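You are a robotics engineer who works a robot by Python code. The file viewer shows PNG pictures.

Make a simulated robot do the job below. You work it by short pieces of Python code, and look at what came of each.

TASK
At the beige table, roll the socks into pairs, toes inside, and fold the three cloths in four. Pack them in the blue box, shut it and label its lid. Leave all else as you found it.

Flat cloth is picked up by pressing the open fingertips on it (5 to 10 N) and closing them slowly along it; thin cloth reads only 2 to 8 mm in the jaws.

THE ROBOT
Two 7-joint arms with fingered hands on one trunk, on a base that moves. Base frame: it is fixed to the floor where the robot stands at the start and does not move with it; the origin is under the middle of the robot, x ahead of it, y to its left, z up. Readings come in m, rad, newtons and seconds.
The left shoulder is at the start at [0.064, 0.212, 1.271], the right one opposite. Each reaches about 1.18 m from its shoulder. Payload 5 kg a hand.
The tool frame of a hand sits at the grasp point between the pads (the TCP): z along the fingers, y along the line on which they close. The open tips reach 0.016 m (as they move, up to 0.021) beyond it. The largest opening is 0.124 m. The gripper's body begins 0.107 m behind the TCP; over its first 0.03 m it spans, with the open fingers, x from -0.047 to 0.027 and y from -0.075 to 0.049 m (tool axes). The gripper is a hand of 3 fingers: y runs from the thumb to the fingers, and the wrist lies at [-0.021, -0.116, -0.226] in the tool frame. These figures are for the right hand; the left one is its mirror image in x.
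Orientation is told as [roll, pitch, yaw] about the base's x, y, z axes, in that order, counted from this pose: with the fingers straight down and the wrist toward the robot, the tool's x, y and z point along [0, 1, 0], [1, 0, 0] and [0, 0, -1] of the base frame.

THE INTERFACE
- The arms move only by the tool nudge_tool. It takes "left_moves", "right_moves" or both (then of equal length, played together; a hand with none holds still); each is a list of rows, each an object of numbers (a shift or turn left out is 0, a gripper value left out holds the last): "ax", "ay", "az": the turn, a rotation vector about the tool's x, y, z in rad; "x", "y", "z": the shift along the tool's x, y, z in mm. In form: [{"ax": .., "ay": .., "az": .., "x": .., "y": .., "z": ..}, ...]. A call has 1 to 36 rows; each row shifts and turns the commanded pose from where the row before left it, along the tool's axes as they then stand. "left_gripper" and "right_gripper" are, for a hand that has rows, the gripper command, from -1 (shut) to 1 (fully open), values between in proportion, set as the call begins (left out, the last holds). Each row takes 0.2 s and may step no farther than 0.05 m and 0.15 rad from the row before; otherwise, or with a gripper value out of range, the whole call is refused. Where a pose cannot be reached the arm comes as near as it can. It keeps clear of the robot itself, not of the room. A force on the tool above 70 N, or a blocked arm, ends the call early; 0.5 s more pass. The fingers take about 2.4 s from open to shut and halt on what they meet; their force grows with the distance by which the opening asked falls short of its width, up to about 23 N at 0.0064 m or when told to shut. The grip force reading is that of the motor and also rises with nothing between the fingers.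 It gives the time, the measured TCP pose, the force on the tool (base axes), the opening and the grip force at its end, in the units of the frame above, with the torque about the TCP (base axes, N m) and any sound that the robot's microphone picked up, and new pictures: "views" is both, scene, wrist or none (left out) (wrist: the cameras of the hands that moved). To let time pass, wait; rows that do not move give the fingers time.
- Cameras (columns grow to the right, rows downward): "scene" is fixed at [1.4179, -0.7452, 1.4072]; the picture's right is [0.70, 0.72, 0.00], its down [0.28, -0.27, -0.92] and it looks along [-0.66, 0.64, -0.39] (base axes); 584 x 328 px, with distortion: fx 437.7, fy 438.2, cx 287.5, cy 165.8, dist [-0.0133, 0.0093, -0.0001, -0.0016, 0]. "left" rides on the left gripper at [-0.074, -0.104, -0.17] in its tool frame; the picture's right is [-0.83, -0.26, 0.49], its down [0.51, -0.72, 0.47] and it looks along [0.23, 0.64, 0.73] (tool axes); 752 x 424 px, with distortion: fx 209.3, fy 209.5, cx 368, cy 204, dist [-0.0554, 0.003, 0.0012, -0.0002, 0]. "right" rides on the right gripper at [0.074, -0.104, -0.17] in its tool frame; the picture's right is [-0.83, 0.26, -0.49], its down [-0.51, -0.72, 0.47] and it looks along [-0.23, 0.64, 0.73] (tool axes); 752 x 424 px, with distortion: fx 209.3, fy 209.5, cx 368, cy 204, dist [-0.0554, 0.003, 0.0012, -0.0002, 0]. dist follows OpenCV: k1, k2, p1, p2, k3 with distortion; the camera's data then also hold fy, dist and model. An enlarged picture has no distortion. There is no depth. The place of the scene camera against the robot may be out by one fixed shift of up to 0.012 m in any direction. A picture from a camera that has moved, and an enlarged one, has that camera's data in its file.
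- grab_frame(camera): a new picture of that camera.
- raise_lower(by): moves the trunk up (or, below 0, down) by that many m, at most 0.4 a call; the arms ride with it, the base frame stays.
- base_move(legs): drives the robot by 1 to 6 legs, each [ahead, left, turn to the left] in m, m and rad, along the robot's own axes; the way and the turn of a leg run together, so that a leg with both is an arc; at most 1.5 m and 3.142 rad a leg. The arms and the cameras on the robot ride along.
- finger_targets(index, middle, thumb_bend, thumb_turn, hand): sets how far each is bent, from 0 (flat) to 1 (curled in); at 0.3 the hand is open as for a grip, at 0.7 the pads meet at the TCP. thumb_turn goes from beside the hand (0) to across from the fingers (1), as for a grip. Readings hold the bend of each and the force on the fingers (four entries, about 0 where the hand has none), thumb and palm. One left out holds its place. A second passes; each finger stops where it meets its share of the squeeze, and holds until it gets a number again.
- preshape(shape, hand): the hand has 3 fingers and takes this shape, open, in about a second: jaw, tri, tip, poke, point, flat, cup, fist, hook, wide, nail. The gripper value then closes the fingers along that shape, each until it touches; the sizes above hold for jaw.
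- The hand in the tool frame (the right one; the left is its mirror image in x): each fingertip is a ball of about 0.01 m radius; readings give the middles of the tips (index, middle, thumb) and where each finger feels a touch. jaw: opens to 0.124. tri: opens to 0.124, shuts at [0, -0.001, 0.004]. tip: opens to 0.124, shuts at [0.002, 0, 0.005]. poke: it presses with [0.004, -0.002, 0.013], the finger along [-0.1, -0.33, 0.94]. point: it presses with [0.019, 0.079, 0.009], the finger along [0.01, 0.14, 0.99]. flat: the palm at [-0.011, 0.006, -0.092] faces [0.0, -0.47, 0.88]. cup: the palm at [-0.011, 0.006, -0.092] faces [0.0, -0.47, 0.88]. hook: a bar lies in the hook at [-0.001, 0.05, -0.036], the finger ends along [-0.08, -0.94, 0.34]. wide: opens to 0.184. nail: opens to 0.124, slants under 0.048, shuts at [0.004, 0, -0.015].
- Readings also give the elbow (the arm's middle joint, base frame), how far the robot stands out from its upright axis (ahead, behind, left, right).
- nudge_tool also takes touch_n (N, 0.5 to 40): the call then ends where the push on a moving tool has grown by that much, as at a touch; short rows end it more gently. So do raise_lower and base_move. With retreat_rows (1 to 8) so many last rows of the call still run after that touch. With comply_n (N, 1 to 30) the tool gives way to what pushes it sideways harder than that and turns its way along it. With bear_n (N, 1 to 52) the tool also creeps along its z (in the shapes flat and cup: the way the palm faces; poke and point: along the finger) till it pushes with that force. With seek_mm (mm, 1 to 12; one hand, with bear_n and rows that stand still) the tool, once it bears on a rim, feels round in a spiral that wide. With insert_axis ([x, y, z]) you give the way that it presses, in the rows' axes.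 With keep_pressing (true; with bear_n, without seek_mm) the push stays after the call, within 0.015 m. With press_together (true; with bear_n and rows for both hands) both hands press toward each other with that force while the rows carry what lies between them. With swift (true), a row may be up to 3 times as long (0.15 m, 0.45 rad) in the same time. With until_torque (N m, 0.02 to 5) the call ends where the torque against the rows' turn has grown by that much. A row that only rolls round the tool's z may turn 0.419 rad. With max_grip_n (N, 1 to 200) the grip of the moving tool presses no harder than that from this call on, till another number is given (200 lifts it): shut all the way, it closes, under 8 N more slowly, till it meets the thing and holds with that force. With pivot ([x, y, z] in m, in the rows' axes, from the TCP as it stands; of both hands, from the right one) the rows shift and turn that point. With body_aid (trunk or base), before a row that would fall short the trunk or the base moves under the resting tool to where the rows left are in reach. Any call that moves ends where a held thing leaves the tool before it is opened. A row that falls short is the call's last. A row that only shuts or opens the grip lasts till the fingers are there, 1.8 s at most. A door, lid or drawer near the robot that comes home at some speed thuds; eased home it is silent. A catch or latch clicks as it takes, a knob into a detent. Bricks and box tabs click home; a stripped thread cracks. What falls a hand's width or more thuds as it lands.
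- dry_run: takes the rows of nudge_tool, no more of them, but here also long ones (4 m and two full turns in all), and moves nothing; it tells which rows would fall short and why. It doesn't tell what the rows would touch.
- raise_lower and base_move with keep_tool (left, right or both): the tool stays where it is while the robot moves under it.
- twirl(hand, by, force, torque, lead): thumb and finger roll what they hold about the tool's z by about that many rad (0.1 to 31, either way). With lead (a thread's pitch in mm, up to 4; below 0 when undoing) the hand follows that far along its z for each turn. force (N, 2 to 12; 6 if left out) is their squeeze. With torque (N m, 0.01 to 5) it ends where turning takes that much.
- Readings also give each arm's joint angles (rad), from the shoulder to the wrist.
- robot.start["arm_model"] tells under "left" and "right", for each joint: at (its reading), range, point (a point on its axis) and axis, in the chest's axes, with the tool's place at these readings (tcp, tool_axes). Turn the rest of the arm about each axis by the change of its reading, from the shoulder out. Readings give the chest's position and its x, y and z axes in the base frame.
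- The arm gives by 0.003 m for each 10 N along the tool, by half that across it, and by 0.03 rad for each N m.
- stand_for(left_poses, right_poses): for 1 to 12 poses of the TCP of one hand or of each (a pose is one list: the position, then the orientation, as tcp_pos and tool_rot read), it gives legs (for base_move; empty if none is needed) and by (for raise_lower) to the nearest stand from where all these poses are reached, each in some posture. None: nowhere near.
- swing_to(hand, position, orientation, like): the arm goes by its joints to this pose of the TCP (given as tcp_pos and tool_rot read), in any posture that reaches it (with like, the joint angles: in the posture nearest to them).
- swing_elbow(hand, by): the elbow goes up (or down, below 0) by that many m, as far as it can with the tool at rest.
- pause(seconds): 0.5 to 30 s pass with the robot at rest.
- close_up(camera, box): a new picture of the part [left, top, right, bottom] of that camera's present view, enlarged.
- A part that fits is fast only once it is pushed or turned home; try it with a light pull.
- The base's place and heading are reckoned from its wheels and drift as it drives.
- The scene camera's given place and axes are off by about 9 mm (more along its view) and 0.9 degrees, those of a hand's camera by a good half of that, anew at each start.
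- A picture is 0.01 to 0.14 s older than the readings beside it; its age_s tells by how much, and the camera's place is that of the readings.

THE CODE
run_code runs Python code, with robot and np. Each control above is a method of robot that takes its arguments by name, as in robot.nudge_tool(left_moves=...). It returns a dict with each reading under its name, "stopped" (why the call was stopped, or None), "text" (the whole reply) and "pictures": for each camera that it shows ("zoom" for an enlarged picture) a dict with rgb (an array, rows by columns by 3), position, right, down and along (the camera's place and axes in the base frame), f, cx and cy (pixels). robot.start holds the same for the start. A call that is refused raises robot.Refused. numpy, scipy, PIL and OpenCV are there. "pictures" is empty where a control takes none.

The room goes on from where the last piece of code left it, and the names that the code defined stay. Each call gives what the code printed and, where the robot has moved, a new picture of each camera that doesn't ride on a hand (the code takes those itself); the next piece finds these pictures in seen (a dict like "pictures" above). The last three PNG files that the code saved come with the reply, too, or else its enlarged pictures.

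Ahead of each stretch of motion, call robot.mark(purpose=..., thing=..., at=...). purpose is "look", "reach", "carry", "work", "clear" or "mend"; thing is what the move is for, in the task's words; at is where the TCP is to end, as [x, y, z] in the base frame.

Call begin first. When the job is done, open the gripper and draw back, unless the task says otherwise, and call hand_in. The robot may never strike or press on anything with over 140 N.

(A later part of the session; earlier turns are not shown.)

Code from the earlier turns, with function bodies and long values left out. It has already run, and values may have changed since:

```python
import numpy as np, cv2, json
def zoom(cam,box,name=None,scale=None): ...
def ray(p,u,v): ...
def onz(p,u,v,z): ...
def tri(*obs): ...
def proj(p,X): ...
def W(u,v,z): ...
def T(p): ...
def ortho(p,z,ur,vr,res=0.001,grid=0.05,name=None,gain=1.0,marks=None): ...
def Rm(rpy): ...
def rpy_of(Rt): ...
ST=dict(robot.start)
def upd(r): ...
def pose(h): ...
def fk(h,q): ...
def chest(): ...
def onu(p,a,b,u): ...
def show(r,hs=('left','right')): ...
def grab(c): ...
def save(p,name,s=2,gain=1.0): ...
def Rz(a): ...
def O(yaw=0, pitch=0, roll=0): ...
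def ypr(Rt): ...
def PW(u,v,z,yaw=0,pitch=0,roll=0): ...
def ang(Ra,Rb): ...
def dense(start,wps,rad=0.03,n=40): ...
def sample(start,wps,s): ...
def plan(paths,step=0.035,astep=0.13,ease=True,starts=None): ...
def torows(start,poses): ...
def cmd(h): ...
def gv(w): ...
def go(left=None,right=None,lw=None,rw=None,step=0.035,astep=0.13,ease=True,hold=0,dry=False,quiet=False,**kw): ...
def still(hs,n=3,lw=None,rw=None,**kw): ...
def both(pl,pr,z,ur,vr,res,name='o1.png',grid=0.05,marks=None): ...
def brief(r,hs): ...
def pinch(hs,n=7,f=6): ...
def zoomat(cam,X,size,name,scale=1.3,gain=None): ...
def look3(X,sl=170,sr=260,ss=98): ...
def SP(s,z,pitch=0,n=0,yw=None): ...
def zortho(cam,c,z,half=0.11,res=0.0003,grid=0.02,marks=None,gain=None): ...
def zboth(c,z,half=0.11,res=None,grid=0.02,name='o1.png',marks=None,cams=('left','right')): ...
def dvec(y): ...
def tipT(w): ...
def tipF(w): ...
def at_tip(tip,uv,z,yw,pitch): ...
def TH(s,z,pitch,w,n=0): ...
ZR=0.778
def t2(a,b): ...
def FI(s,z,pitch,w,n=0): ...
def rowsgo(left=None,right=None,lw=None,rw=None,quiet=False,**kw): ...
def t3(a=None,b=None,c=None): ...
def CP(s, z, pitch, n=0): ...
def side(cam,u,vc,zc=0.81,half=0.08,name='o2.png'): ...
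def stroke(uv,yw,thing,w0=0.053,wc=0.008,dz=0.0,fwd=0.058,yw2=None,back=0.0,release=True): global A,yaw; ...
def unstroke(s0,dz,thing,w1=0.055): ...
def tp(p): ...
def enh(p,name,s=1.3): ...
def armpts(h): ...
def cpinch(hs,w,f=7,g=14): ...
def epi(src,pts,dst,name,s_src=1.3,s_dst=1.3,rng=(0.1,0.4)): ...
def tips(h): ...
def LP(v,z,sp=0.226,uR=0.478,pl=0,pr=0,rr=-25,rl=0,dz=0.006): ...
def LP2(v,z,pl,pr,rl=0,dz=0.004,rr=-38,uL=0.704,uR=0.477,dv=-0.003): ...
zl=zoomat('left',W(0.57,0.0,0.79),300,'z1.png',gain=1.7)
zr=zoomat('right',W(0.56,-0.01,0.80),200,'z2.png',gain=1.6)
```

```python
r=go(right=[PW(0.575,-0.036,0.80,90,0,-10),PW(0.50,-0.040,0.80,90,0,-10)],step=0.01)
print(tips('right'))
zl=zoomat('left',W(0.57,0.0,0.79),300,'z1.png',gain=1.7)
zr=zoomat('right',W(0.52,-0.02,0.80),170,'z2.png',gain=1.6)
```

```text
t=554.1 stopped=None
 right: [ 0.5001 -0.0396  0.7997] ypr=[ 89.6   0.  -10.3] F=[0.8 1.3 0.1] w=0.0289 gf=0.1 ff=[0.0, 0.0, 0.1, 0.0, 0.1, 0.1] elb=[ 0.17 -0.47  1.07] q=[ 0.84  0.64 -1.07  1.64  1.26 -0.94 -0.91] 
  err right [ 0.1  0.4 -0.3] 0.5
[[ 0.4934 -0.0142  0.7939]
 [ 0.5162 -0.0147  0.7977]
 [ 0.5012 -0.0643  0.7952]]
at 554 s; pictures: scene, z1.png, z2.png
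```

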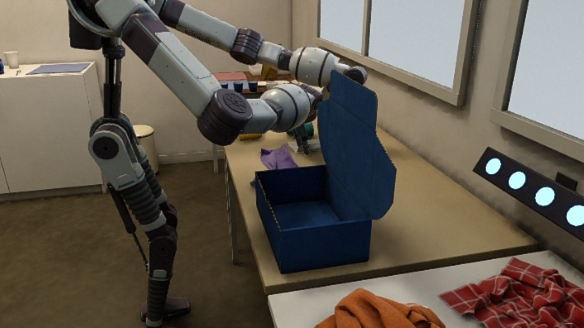

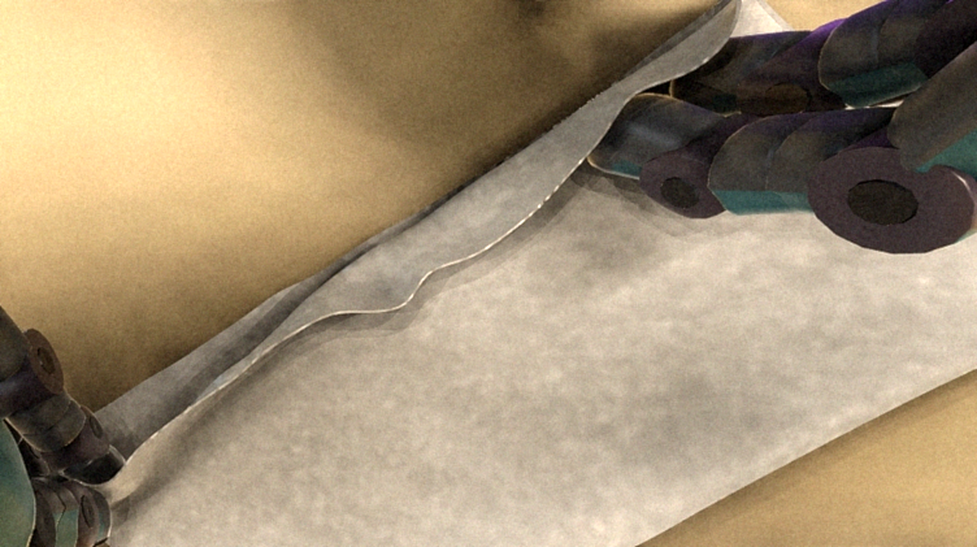

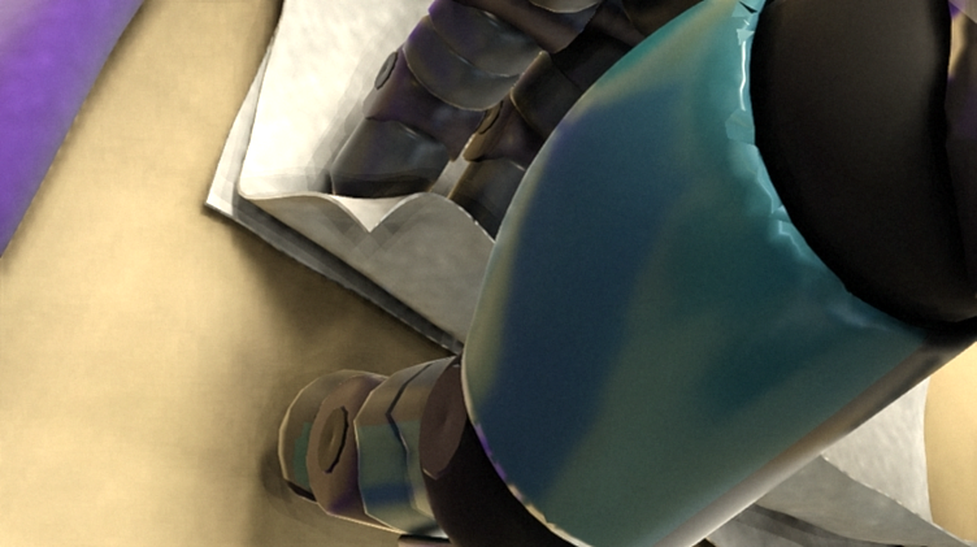

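```python
zl=zoomat('left',W(0.49,-0.025,0.80),130,'z1.png',gain=1.7)
for u in (0.465,0.47,0.475,0.48): print(u,T(onu(zr,371/1.3,232/1.3,u)),T(onu(zr,240/1.3,190/1.3,u)),proj(zl,onu(zr,371/1.3,232/1.3,u))*1.3)
print(T(onz(zr,205/1.3,205/1.3,ZR+0.002)))
zs=zoomat('scene',W(0.53,-0.0,0.80),60,'z3.png',1.7)
```

```text
0.465 [ 0.465  -0.0607  0.8443] [ 0.465  -0.0371  0.8002] [[ 759.6357 -416.8752]]
0.47 [ 0.47   -0.0546  0.836 ] [ 0.47   -0.0294  0.7887] [[ 677.9757 -248.1507]]
0.475 [ 0.475  -0.0486  0.8278] [ 0.475  -0.0216  0.7772] [[ 606.3205 -100.0981]]
0.48 [ 0.48   -0.0426  0.8196] [ 0.48   -0.0139  0.7658] [[542.9376  30.8623]]
[ 0.4685 -0.0305  0.78  ]
at 554 s; pictures: z1.png, z3.png
```

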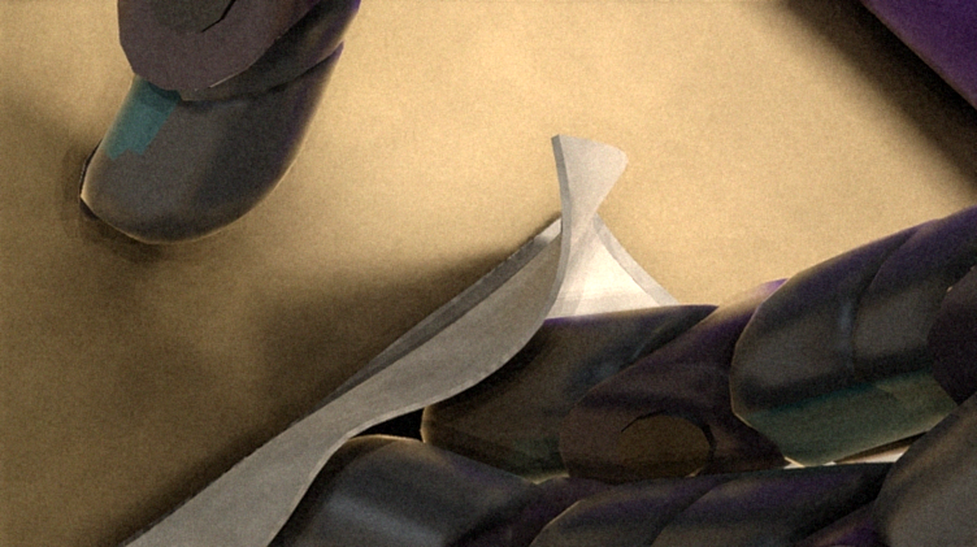

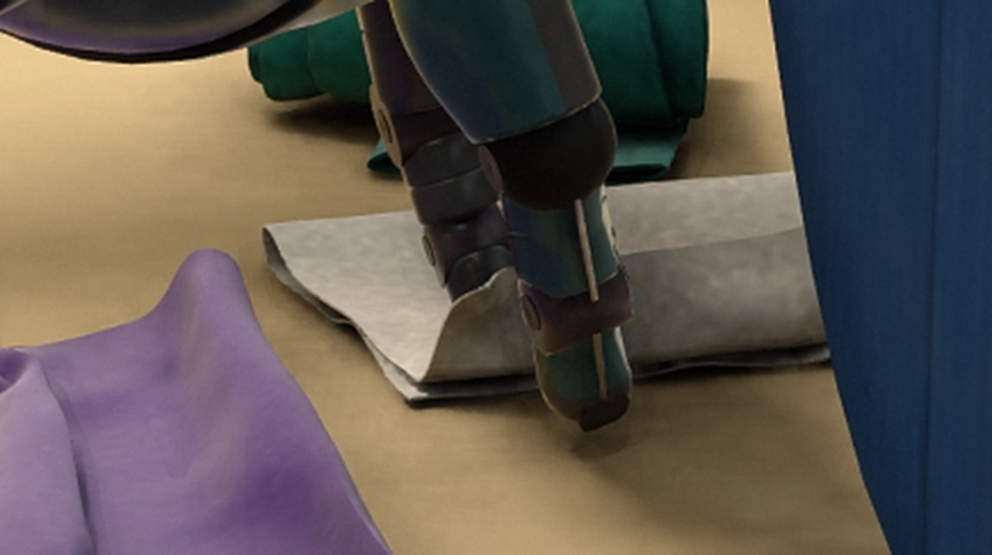

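```python
r=go(right=[PW(0.49,-0.028,0.807,90,0,-5)],rw=0.0,hold=3,max_grip_n=16,step=0.005)
print(tips('right'))
zl=zoomat('left',W(0.57,0.0,0.79),300,'z1.png',gain=1.7)
zr=zoomat('right',pose('right')[0],110,'z2.png',gain=1.6)
```

```text
t=556.1 stopped=None
 right: [ 0.4899 -0.0278  0.8073] ypr=[90.1 -0.1 -4.9] F=[0.9 1.3 0.1] w=0.0 gf=16.3 ff=[0.0, 0.0, 0.0, 0.0, 0.0, 0.0] elb=[ 0.18 -0.45  1.07] q=[ 0.86  0.61 -1.07  1.62  1.32 -1.02 -0.89] 
  err right [-0.1  0.2  0.3] 0.2
[[ 0.4822 -0.0197  0.801 ]
 [ 0.507  -0.0269  0.8051]
 [ 0.4904 -0.035   0.8025]]
at 556 s; pictures: scene, z1.png, z2.png
```

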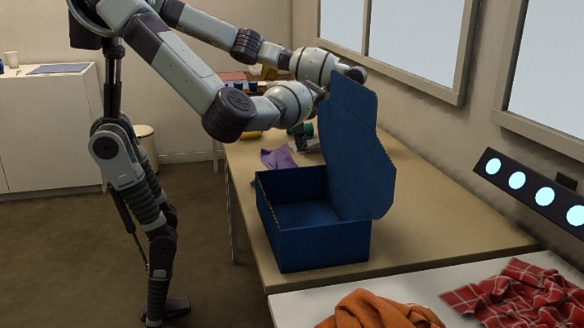

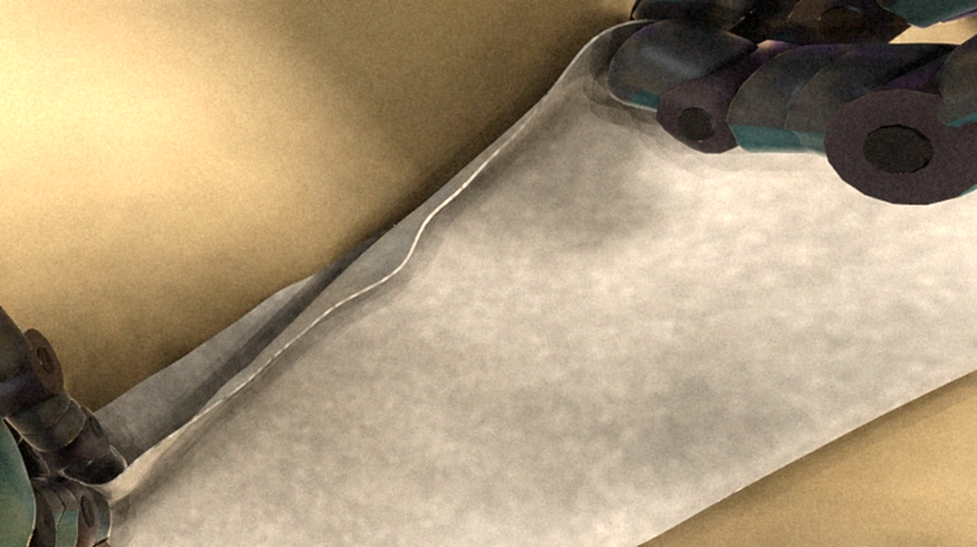

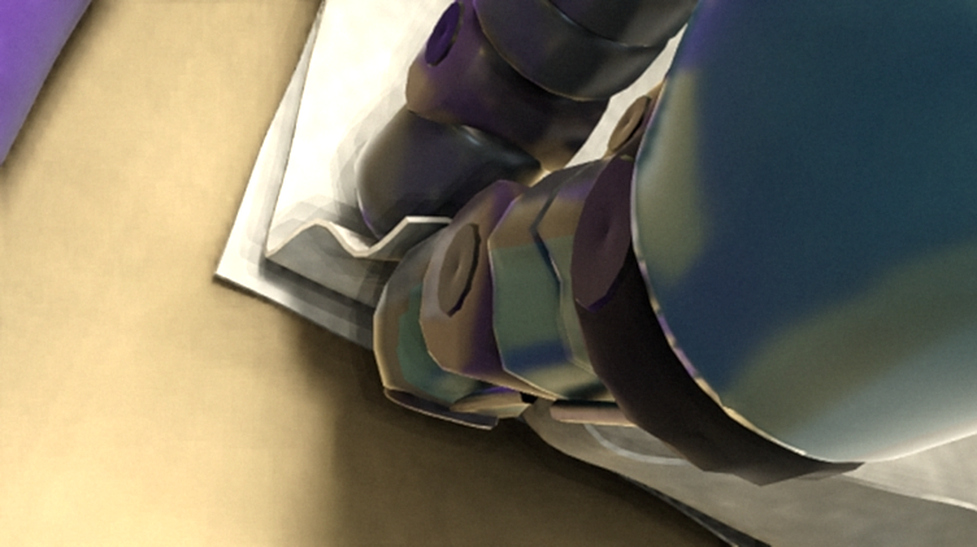

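```python
robot.mark(purpose='work',thing='white cloth',at=list(W(0.483,-0.012,0.805)))
L=[PW(0.706,0.012,0.852,-90,25,5),PW(0.706,-0.006,0.832,-90,30,5),PW(0.706,-0.016,0.81,-90,32,5)]
R=[PW(0.484,0.015,0.85,90,-18,-5),PW(0.483,-0.003,0.828,90,-28,-5),PW(0.483,-0.012,0.805,90,-32,-5)]
go(left=L,right=R,dry=True)
r=go(left=L,right=R,step=0.014,astep=0.1)
zl=zoomat('left',W(0.58,0.02,0.79),420,'z1.png',gain=1.6)
zr=zoomat('right',W(0.58,0.0,0.79),260,'z2.png',gain=1.6)
```

```text
6 rows: every row is in reach
left fingertips at the last pose, as now bent (base frame): [[0.368, 0.591, 0.802], [0.379, 0.614, 0.808], [0.367, 0.605, 0.812]]
right fingertips at the last pose, as now bent (base frame): [[0.242, 0.408, 0.804], [0.261, 0.425, 0.804], [0.258, 0.409, 0.798]]
t=558.8 stopped=None
 left: [ 0.7062 -0.0167  0.8109] ypr=[-90.3  32.2   4.9] F=[-0.6 -0.4  0.1] w=0.0 gf=15.6 ff=[0.0, 0.0, 0.0, 0.0, 0.0, 0.1] elb=[0.33 0.16 1.18] q=[ 1.27 -0.04 -1.24  0.54  1.09 -1.25 -1.07]
 right: [ 0.4834 -0.0127  0.8048] ypr=[ 90.3 -31.7  -5.3] F=[2.3 0.8 0.8] w=0.0 gf=16.4 ff=[0.0, 0.0, 0.1, 0.0, 0.0, 0.0] elb=[ 0.1  -0.44  1.01] q=[ 0.61  0.57 -0.78  1.46  1.91 -0.94 -1.51] 
  err left [ 0.2 -0.7  0.9] 0.3
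  err right [ 0.4 -0.7 -0.2] 0.4
at 559 s; pictures: scene, z1.png, z2.png
```

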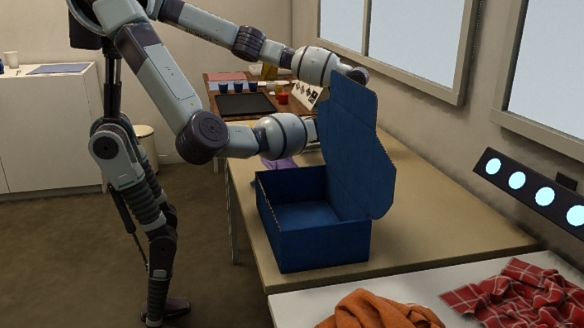

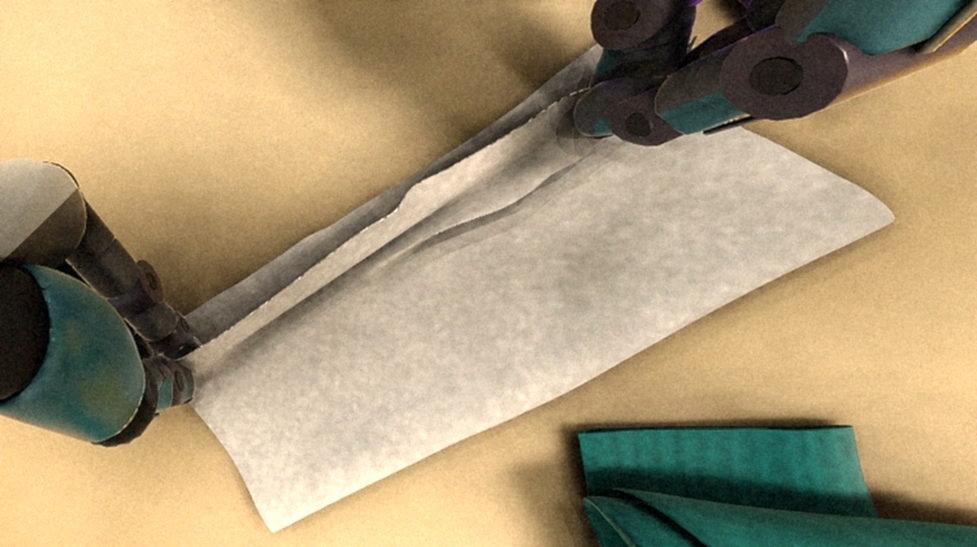

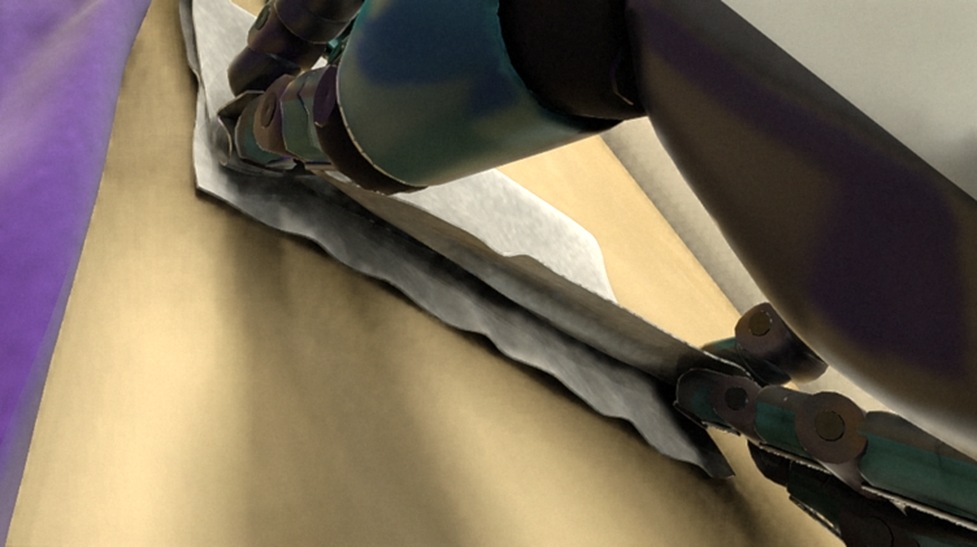

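```python
r=go(left=[PW(0.706,-0.018,0.813,-90,32,5)],right=[PW(0.483,-0.021,0.808,90,-32,-5)],step=0.006,quiet=True)
robot.mark(purpose='clear',thing='white cloth',at=list(W(0.50,-0.06,0.88)))
r=go(left=[PW(0.706,-0.019,0.814,-90,30,5)],right=[PW(0.483,-0.022,0.809,90,-30,-5)],lw=0.02,rw=0.02,hold=2,quiet=True)
r=go(left=[PW(0.706,-0.05,0.818,-90,22,5),PW(0.69,-0.05,0.87,-90,8,5)],right=[PW(0.483,-0.053,0.813,90,-22,-5),PW(0.49,-0.05,0.865,90,-8,-5)],step=0.015,astep=0.1)
zboth((0.59,0.02),0.783,half=0.15)
```

```text
t=563.4 stopped=None
 left: [ 0.6899 -0.0504  0.8702] ypr=[-90.1   7.8   5.1] F=[ 0.  -0.4 -0.5] w=0.0196 gf=0.1 ff=[0.0, 0.0, 0.0, 0.1, 0.0, 0.0] elb=[0.32 0.27 1.15] q=[ 1.21  0.18 -1.11  0.92  1.36 -1.17 -1.06]
 right: [ 0.4905 -0.0508  0.8648] ypr=[89.9 -7.7 -5.1] F=[1.2 1.1 0. ] w=0.02 gf=0.0 ff=[0.1, 0.0, 0.1, 0.1, 0.1, 0.1] elb=[ 0.16 -0.49  1.09] q=[ 0.84  0.7  -0.98  1.69  1.49 -1.   -0.96] 
  err left [-0.1 -0.4  0.2] 0.3
  err right [ 0.5 -0.8 -0.2] 0.4
at 563 s; pictures: scene, o1.png
```

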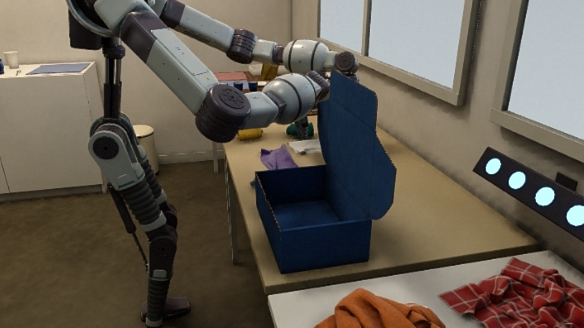

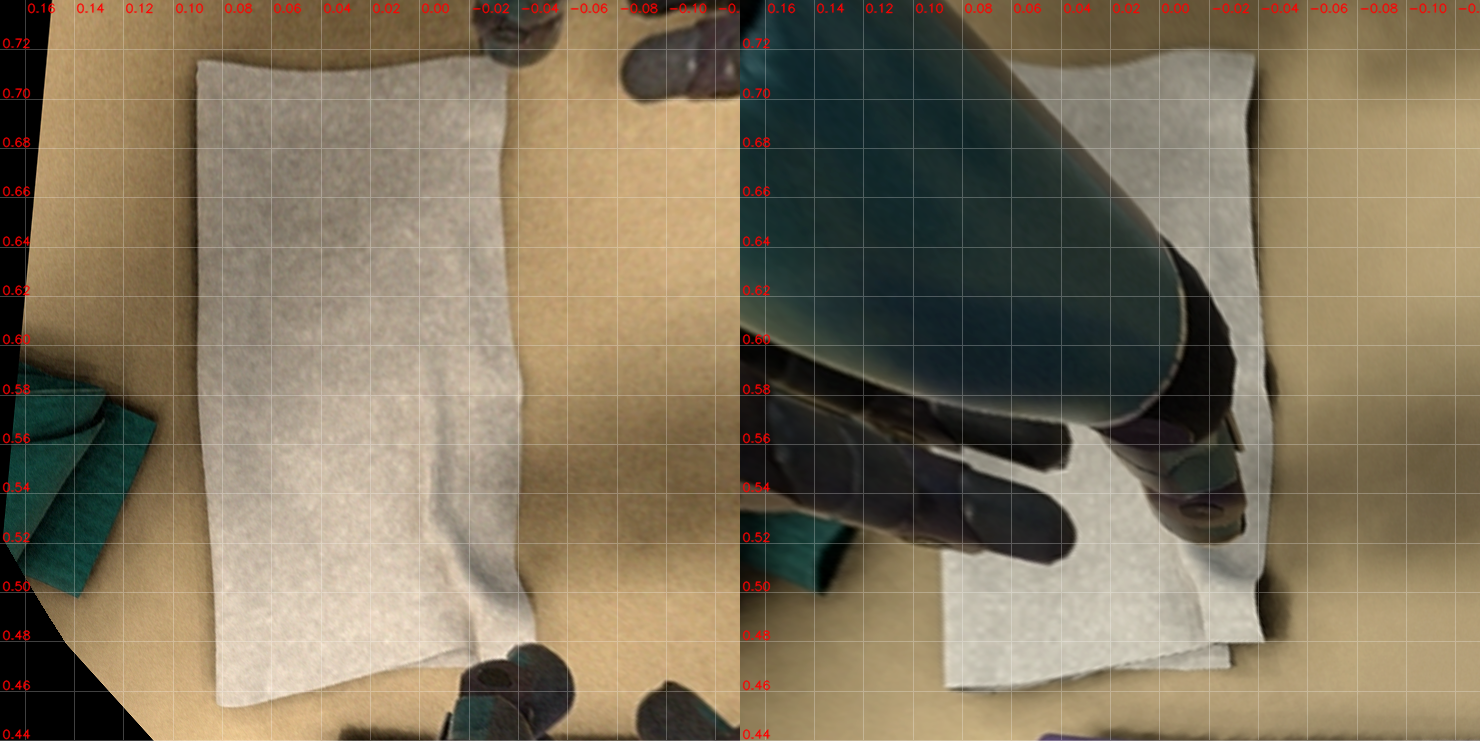

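```python
for yw,rl,sp in [(5,8,0.08),(8,10,0.08),(10,12,0.08),(5,15,0.08),(12,15,0.08),(0,15,0.08),(0,20,0.08)]:
    L=[PW(0.62,0.10,0.90,-45,0,-rl),PW(0.588,0.025+sp/2,0.85,-yw,-2,-rl),PW(0.588,0.025+sp/2,0.80,-yw,-2,-rl)]
    R=[PW(0.54,-0.08,0.89,45,0,rl),PW(0.588,0.025-sp/2,0.845,yw,-2,rl),PW(0.588,0.025-sp/2,0.795,yw,-2,rl)]
    print(yw,rl,sp,end=' '); 
    import io,contextlib
    b=io.StringIO()
    with contextlib.redirect_stdout(b): r=go(left=L,right=R,dry=True)
    print(b.getvalue().split('\n')[0][:300])
```

```text
5 8 0.08 15 rows: every row is in reach
8 10 0.08 14 rows: every row is in reach
10 12 0.08 14 rows: every row is in reach
5 15 0.08 15 rows: every row is in reach
12 15 0.08 14 rows: every row is in reach
0 15 0.08 16 rows: every row is in reach
0 20 0.08 16 rows: every row is in reach
at 563 s; pictures: scene
```

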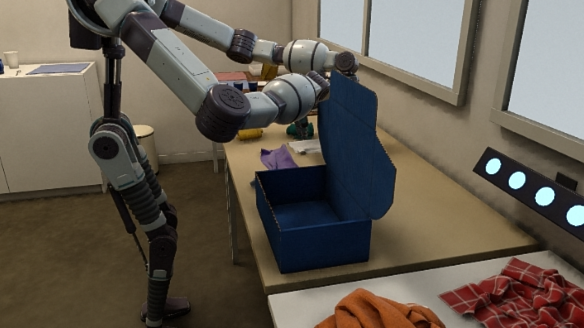

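```python
def SS(u,z,vc=0.025,sp=0.08,p=-3,du=-0.004,dz=0.0065,yw=12,rl=15):
    return PW(u+du,vc+sp/2,z+dz,-yw,p,-rl),PW(u,vc-sp/2,z,yw,p,rl)
a,b=SS(0.592,0.815)
L=[PW(0.66,0.07,0.90,-50,0,-8),PW(0.595,0.085,0.86,-18,-2,-14),a]
R=[PW(0.51,-0.08,0.885,52,-4,6),PW(0.58,-0.04,0.85,18,-3,14),b]
pl,st=plan({'left':L,'right':R},0.035,0.13,True)
for (p1,R1),(p2,R2) in zip(pl['left'],pl['right']):
    c1=p1+R1@np.array([-0.074,-0.104,-0.17]); c2=p2+R2@np.array([0.074,-0.104,-0.17])
    b1=p1+R1@np.array([0,-0.02,-0.13]); b2=p2+R2@np.array([0,-0.02,-0.13])
    print(round(np.linalg.norm(c1-c2),3),round(np.linalg.norm(c1-b2),3),round(np.linalg.norm(c2-b1),3),round(np.linalg.norm(p1-p2),3),end=' | ')
robot.mark(purpose='reach',thing='white cloth',at=list(b[0]))
r=go(left=L,right=R,lw=0.048,rw=0.048)
print(tips('left'),tips('right'))
zboth((0.59,0.02),0.783,half=0.15)
```

```text
0.291 0.181 0.31 0.196 | 0.295 0.188 0.321 0.191 | 0.297 0.198 0.33 0.19 | 0.299 0.209 0.338 0.192 | 0.301 0.222 0.346 0.198 | 0.302 0.237 0.353 0.207 | 0.283 0.235 0.34 0.2 | 0.247 0.22 0.31 0.178 | 0.211 0.209 0.279 0.158 | 0.176 0.202 0.248 0.141 | 0.143 0.199 0.216 0.128 | 0.098 0.177 0.176 0.098 | 0.074 0.165 0.156 0.08 | t=566.6 stopped=None
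 left: [0.5882 0.0655 0.822 ] ypr=[-11.8  -3.1 -15.1] F=[ 1.2 -0.9 -0.4] w=0.0455 gf=0.1 ff=[0.0, 0.1, 0.1, 0.1, 0.1, 0.1] elb=[0.14 0.45 1.03] q=[ 0.72  0.57 -0.88  1.64  0.58 -0.9   0.69]
 right: [ 0.5919 -0.0146  0.8151] ypr=[12.  -2.9 15.1] F=[ 0.7 -1.2 -0.5] w=0.0462 gf=0.0 ff=[0.0, 0.0, 0.0, 0.1, 0.0, 0.1] elb=[ 0.14 -0.4   1.01] q=[ 0.68  0.47 -0.82  1.61  0.52 -0.94  0.66] 
  err left [0.2 0.5 0.5] 0.3
  err right [-0.1  0.4  0.1] 0.1
[[0.6189 0.0487 0.8213]
 [0.6246 0.0724 0.8142]
 [0.5545 0.0718 0.8165]] [[ 0.6229  0.0018  0.814 ]
 [ 0.6289 -0.0214  0.8076]
 [ 0.5574 -0.0212  0.8097]]
at 567 s; pictures: scene, o1.png
```

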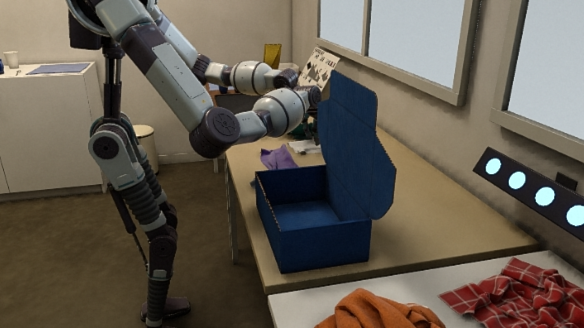

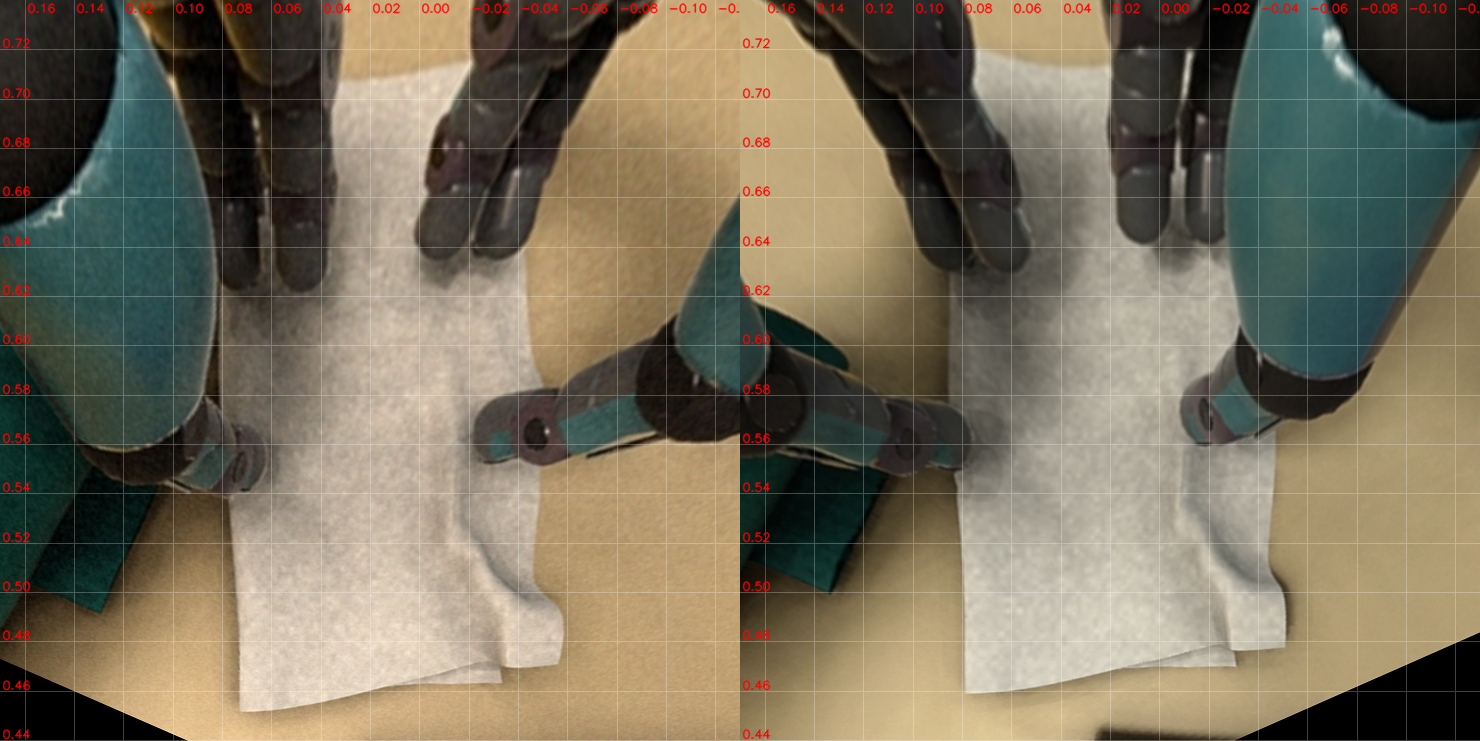

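```python
def S2(u,z,p=-4.5,dv=0.0):
    return PW(u-0.011,0.0615+dv,z+0.0065,-12,p,-17),PW(u,-0.0105+dv,z,12,p,17)
a,b=S2(0.595,0.7975)
r=go(left=[a],right=[b],step=0.008)
cpinch(['left','right'],0.048)
zl=zoomat('left',W(0.59,0.02,0.79),220,'z1.png',gain=1.5)
zr=zoomat('right',W(0.59,0.02,0.79),220,'z2.png',gain=1.5)
```

```text
t=567.8 stopped=None
 left: [0.5836 0.0614 0.8043] ypr=[-12.1  -4.3 -16.7] F=[ 1.7 -1.1  2. ] w=0.0459 gf=0.1 ff=[0.0, 0.6, 0.0, 0.1, 0.6, 0.0] elb=[0.13 0.45 1.03] q=[ 0.7   0.57 -0.89  1.62  0.58 -0.82  0.69]
 right: [ 0.5948 -0.0104  0.7979] ypr=[12.  -4.5 16.7] F=[ 0.9 -1.6  0.6] w=0.0462 gf=0.0 ff=[0.1, 0.1, 0.0, 0.0, 0.7, 0.0] elb=[ 0.14 -0.39  1.  ] q=[ 0.66  0.46 -0.82  1.57  0.52 -0.87  0.65] 
  err left [-0.4 -0.1  0.3] 0.4
  err right [-0.2  0.1  0.4] 0.3
t=568.4 stopped=None
 left: [0.5832 0.0612 0.804 ] ypr=[-12.1  -4.4 -16.7] F=[2.6 0.6 6.7] w=0.0477 gf=0.1 ff=[0.1, 2.2, 0.0, 0.0, 2.7, 0.1] elb=[0.13 0.45 1.03] q=[ 0.7   0.57 -0.89  1.62  0.58 -0.82  0.69]
 right: [ 0.5942 -0.0093  0.7975] ypr=[12.  -4.3 16.7] F=[ 0.4 -3.   5.3] w=0.0477 gf=0.0 ff=[0.0, 0.0, 0.0, 0.0, 5.0, 0.0] elb=[ 0.14 -0.39  1.  ] q=[ 0.66  0.46 -0.82  1.57  0.52 -0.87  0.65] 
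t=570.9 stopped=None
 left: [0.5849 0.059  0.8051] ypr=[-12.2  -4.8 -17. ] F=[ 4.5 -3.3  8.5] w=0.0 gf=0.0 ff=[0.1, 5.0, 0.0, 0.0, 0.0, 0.0] elb=[0.13 0.45 1.03] q=[ 0.7   0.57 -0.88  1.62  0.58 -0.82  0.69]
 right: [ 0.5947 -0.008   0.7978] ypr=[12.1 -4.9 16.6] F=[2.5 0.4 7.5] w=0.0 gf=7.2 ff=[0.1, 4.1, 0.0, 0.0, 0.0, 0.1] elb=[ 0.14 -0.39  1.  ] q=[ 0.66  0.45 -0.82  1.57  0.51 -0.86  0.65] 
t=572.0 stopped=None
 left: [0.5837 0.0594 0.8043] ypr=[-12.2  -4.5 -17.1] F=[ 1.9 -3.2  3.5] w=0.0 gf=14.3 ff=[0.0, 0.4, 0.0, 0.1, 0.0, 0.1] elb=[0.13 0.45 1.03] q=[ 0.7   0.57 -0.88  1.62  0.59 -0.82  0.69]
 right: [ 0.5946 -0.0076  0.7975] ypr=[12.1 -4.6 16.7] F=[-0.4  0.6  3.7] w=0.0 gf=13.6 ff=[0.1, 0.4, 0.0, 0.1, 0.0, 0.0] elb=[ 0.14 -0.39  1.  ] q=[ 0.66  0.45 -0.82  1.57  0.51 -0.87  0.65]
at 572 s; pictures: scene, z1.png, z2.png
```

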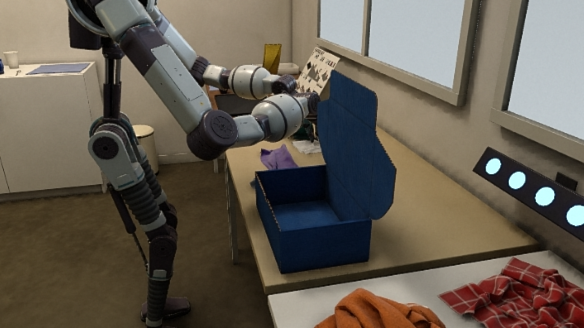

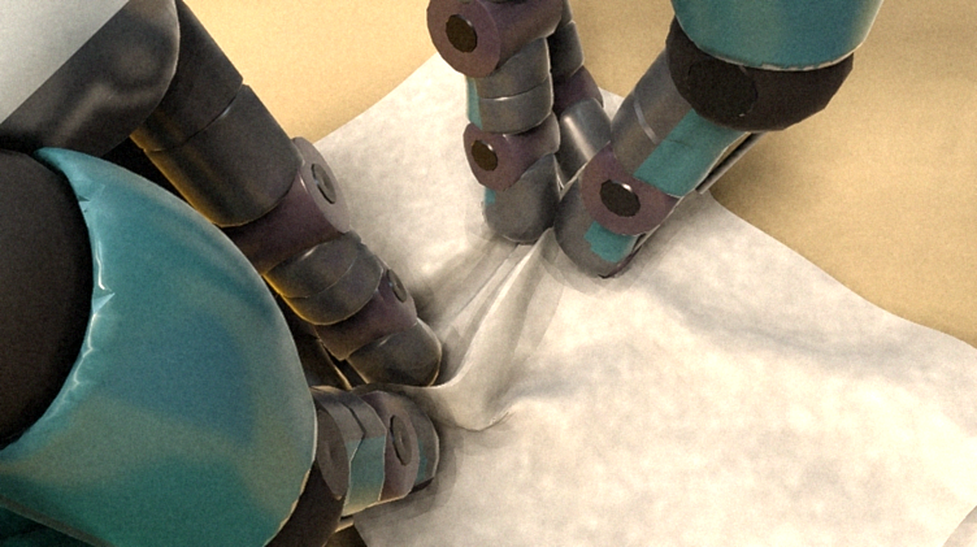

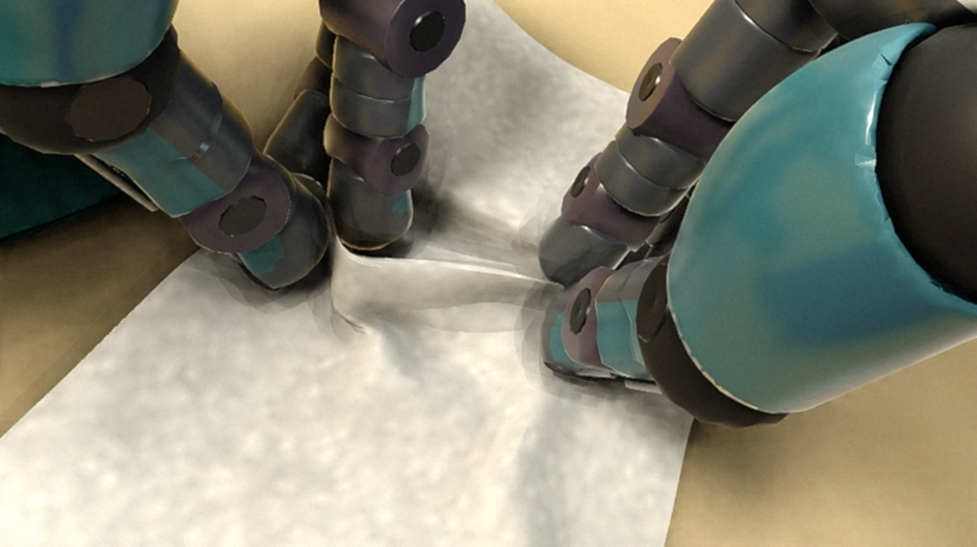

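```python
def S2(u,z,p=-4.5,dv=0.0,ex=0.0):
    return PW(u-0.011,0.0594+dv+ex,z+0.0065,-12,p,-17),PW(u,-0.0076+dv-ex,z,12,p,17)
robot.mark(purpose='work',thing='white cloth',at=list(W(0.57,-0.008,0.915)))
P=[S2(0.595,z) for z in (0.802,0.807,0.813,0.822,0.835)]+[S2(0.592,0.852,ex=0.001),S2(0.587,0.872,ex=0.002),S2(0.58,0.892,ex=0.002),S2(0.572,0.908,ex=0.002),S2(0.566,0.915,ex=0.002)]
r=rowsgo(left=[p[0] for p in P],right=[p[1] for p in P])
zl,zr,zs=look3(W(0.57,0.025,0.85),260,260,90)
```

```text
t=574.5 stopped=None
 left: [0.5554 0.062  0.9183] ypr=[-12.   -4.4 -17. ] F=[ 2.  -2.3 -0.9] w=0.0 gf=8.8 ff=[0.0, 0.0, 0.0, 0.1, 0.1, 0.0] elb=[0.14 0.49 1.06] q=[ 0.74  0.65 -0.84  1.87  0.63 -1.03  0.78]
 right: [ 0.5662 -0.0109  0.9119] ypr=[12.  -4.5 17.4] F=[-0.4 -0.  -0.7] w=0.0 gf=10.5 ff=[0.0, 0.1, 0.0, 0.1, 0.0, 0.0] elb=[ 0.14 -0.42  1.02] q=[ 0.69  0.52 -0.76  1.82  0.55 -1.09  0.72]
at 578 s; pictures: scene, z1.png, z2.png, z3.png
```

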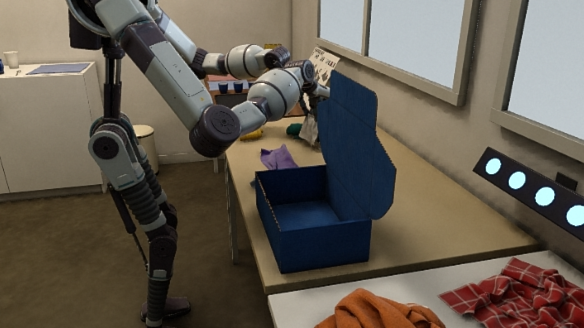

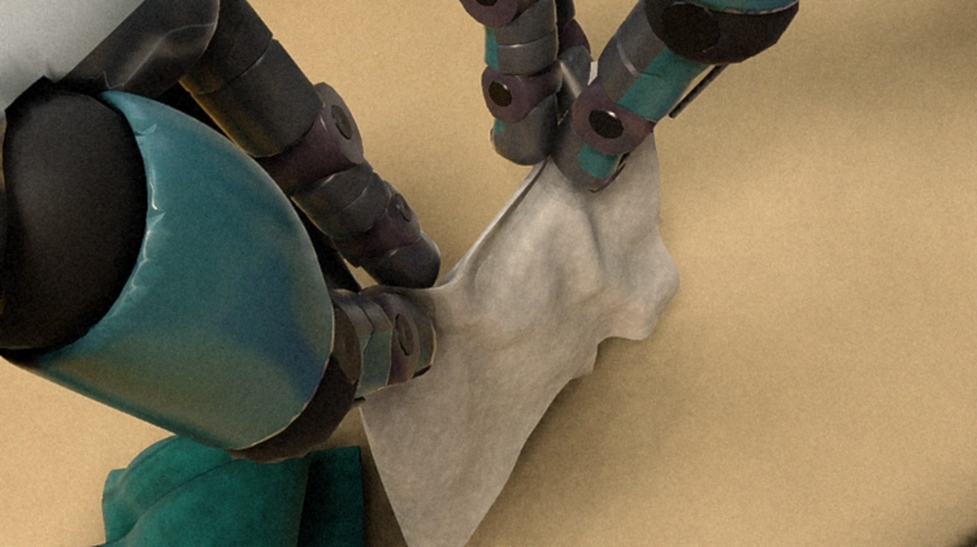

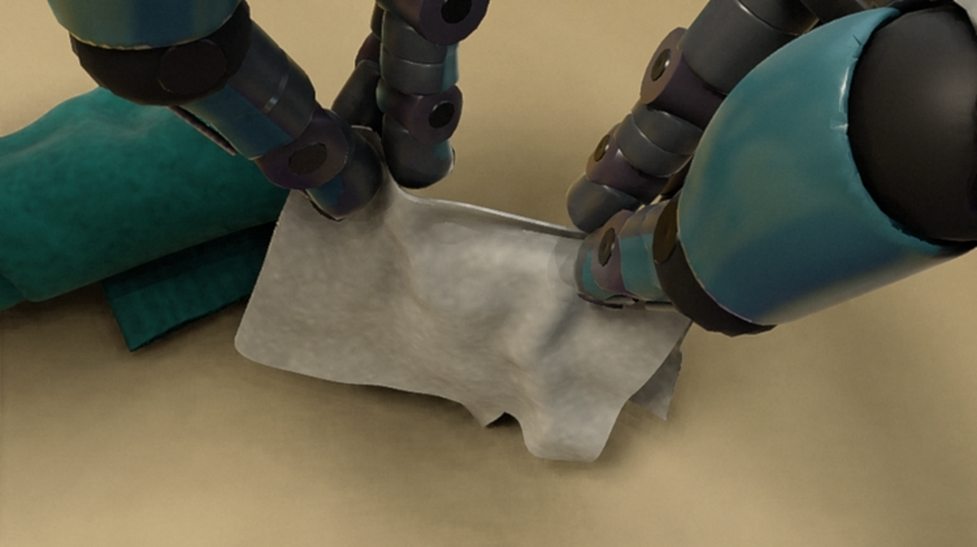

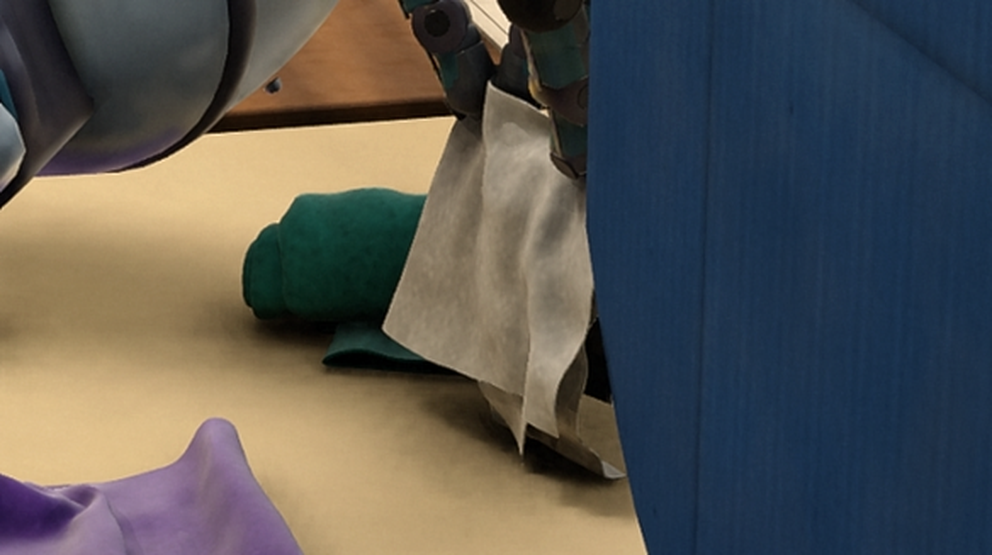

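```python
zl=zoomat('left',W(0.56,0.03,0.81),300,'z1.png',gain=1.6)
zr=zoomat('right',W(0.56,0.02,0.82),200,'z2.png',gain=1.6)
zs=zoomat('scene',W(0.56,0.02,0.83),75,'z3.png',1.7)
```

```text
at 583 s; pictures: z1.png, z2.png, z3.png
```

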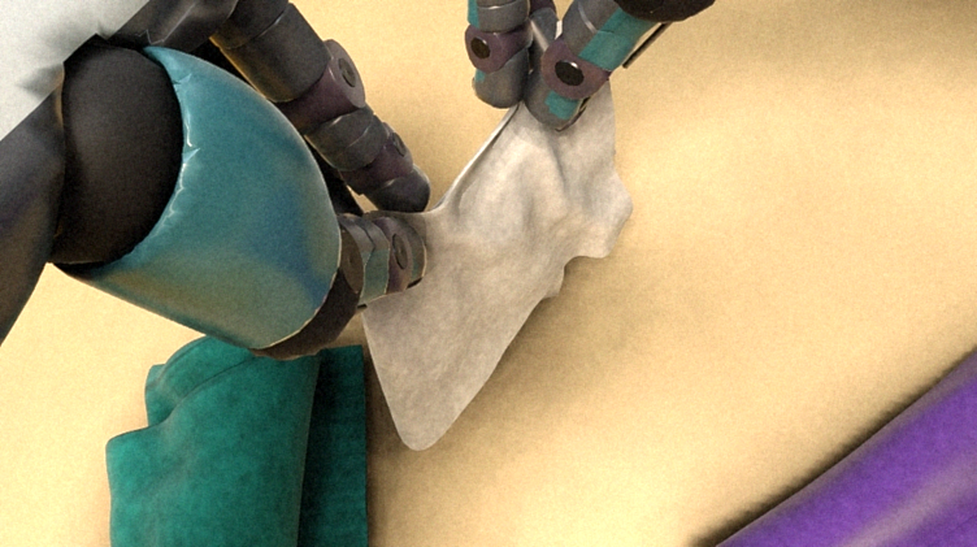

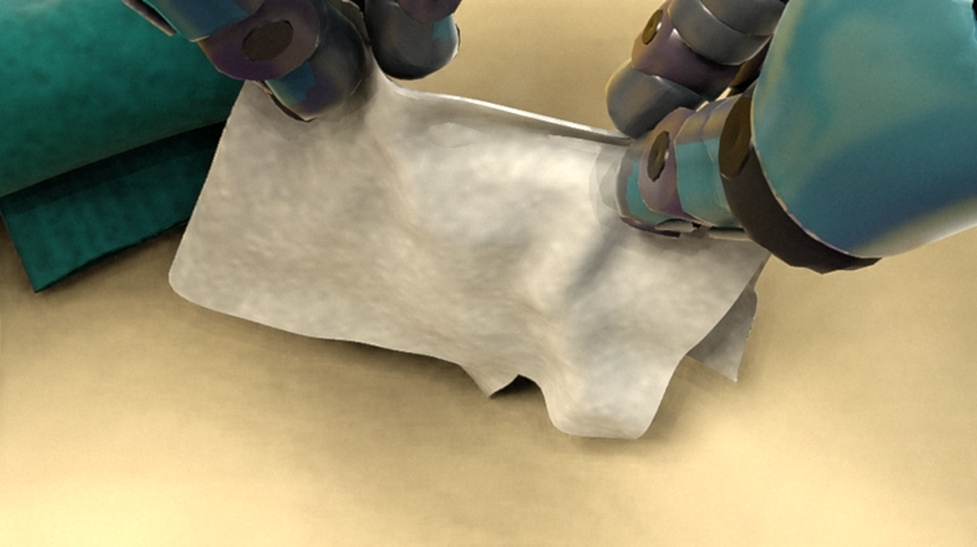

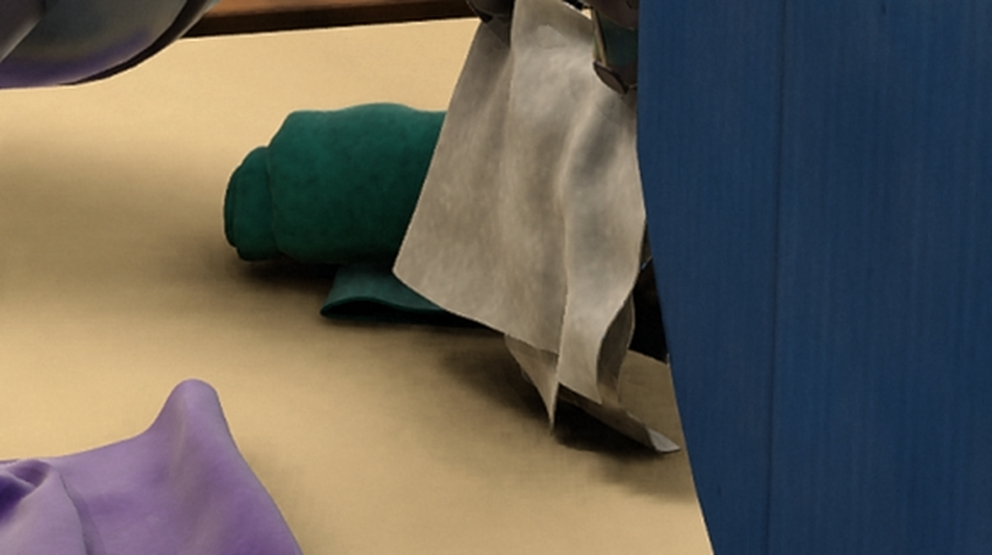

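```python
print(t2((415,450),(173,283)),t3((415,450),(173,283),(393,272)))
print(t2((560,291),(490,397)),t3(None,(490,397),(505,345)))
print(t2((632,212),(640,437)),t3(None,(640,437),(553,430)))
print(t3(None,(737,381),(680,450)),T(onz(zr,737/1.3,381/1.3,ZR+0.002)))
print(pose('left')[0],ST['left_gripper_force'],ST['right_gripper_force'])
```

```text
(array([0.5116, 0.0936, 0.8065]), [0.0032, 0.0032]) (array([0.521 , 0.0908, 0.8114]), [0.0137, 0.0074, 0.0211])
(array([0.5343, 0.0053, 0.7983]), [0.0022, 0.0022]) (array([0.5426, 0.0024, 0.8164]), [0.0112, 0.0112])
(array([ 0.5354, -0.0342,  0.8302]), [0.0025, 0.0025]) (array([ 0.5526, -0.0369,  0.8035]), [0.0051, 0.0051])
(array([ 0.5847, -0.056 ,  0.7998]), [0.0071, 0.0071]) [ 0.5858 -0.0573  0.78  ]
[0.2284 0.51   0.9183] 8.8 10.5
at 583 s; pictures: none, as the robot has not moved
```

```python
P=[S2(0.60,0.895,0,ex=0.0015),S2(0.65,0.872,6,ex=0.0015),S2(0.705,0.832,14,ex=0.0015),S2(0.74,0.808,20,ex=0.0015)]
r=go(left=[p[0] for p in P],right=[p[1] for p in P],dry=True)
if 'every row' in r['text']:
    robot.mark(purpose='work',thing='white cloth',at=list(P[-1][1][0]))
    r=go(left=[p[0] for p in P],right=[p[1] for p in P],step=0.016,astep=0.08)
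    zl,zr,zs=look3(W(0.68,0.025,0.79),260,260,90)
```

```text
7 rows: every row is in reach
left fingertips at the last pose, as now bent (base frame): [[0.327, 0.655, 0.811], [0.308, 0.669, 0.806], [0.308, 0.649, 0.816]]
right fingertips at the last pose, as now bent (base frame): [[0.376, 0.64, 0.803], [0.397, 0.629, 0.799], [0.38, 0.622, 0.807]]
t=590.4 stopped=None
 left: [0.7286 0.0611 0.815 ] ypr=[-11.8  20.1 -16.8] F=[ 2.  -3.7 -0.7] w=0.0 gf=13.9 ff=[0.1, 0.0, 0.0, 0.1, 0.0, 0.1] elb=[0.3  0.29 1.12] q=[ 1.11  0.22 -0.88  0.78  0.99 -1.13  0.27]
 right: [ 0.7392 -0.0085  0.8082] ypr=[12.  19.8 17. ] F=[-1.4  0.4 -1.3] w=0.0 gf=9.4 ff=[0.0, 0.1, 0.1, 0.0, 0.0, 0.1] elb=[ 0.31 -0.23  1.12] q=[ 1.12  0.11 -0.8   0.66  0.9  -1.11  0.24] 
  err left [-0.4  0.2  0.5] 0.3
  err right [-0.8  0.6  0.2] 0.2
at 590 s; pictures: scene, z1.png, z2.png, z3.png
```

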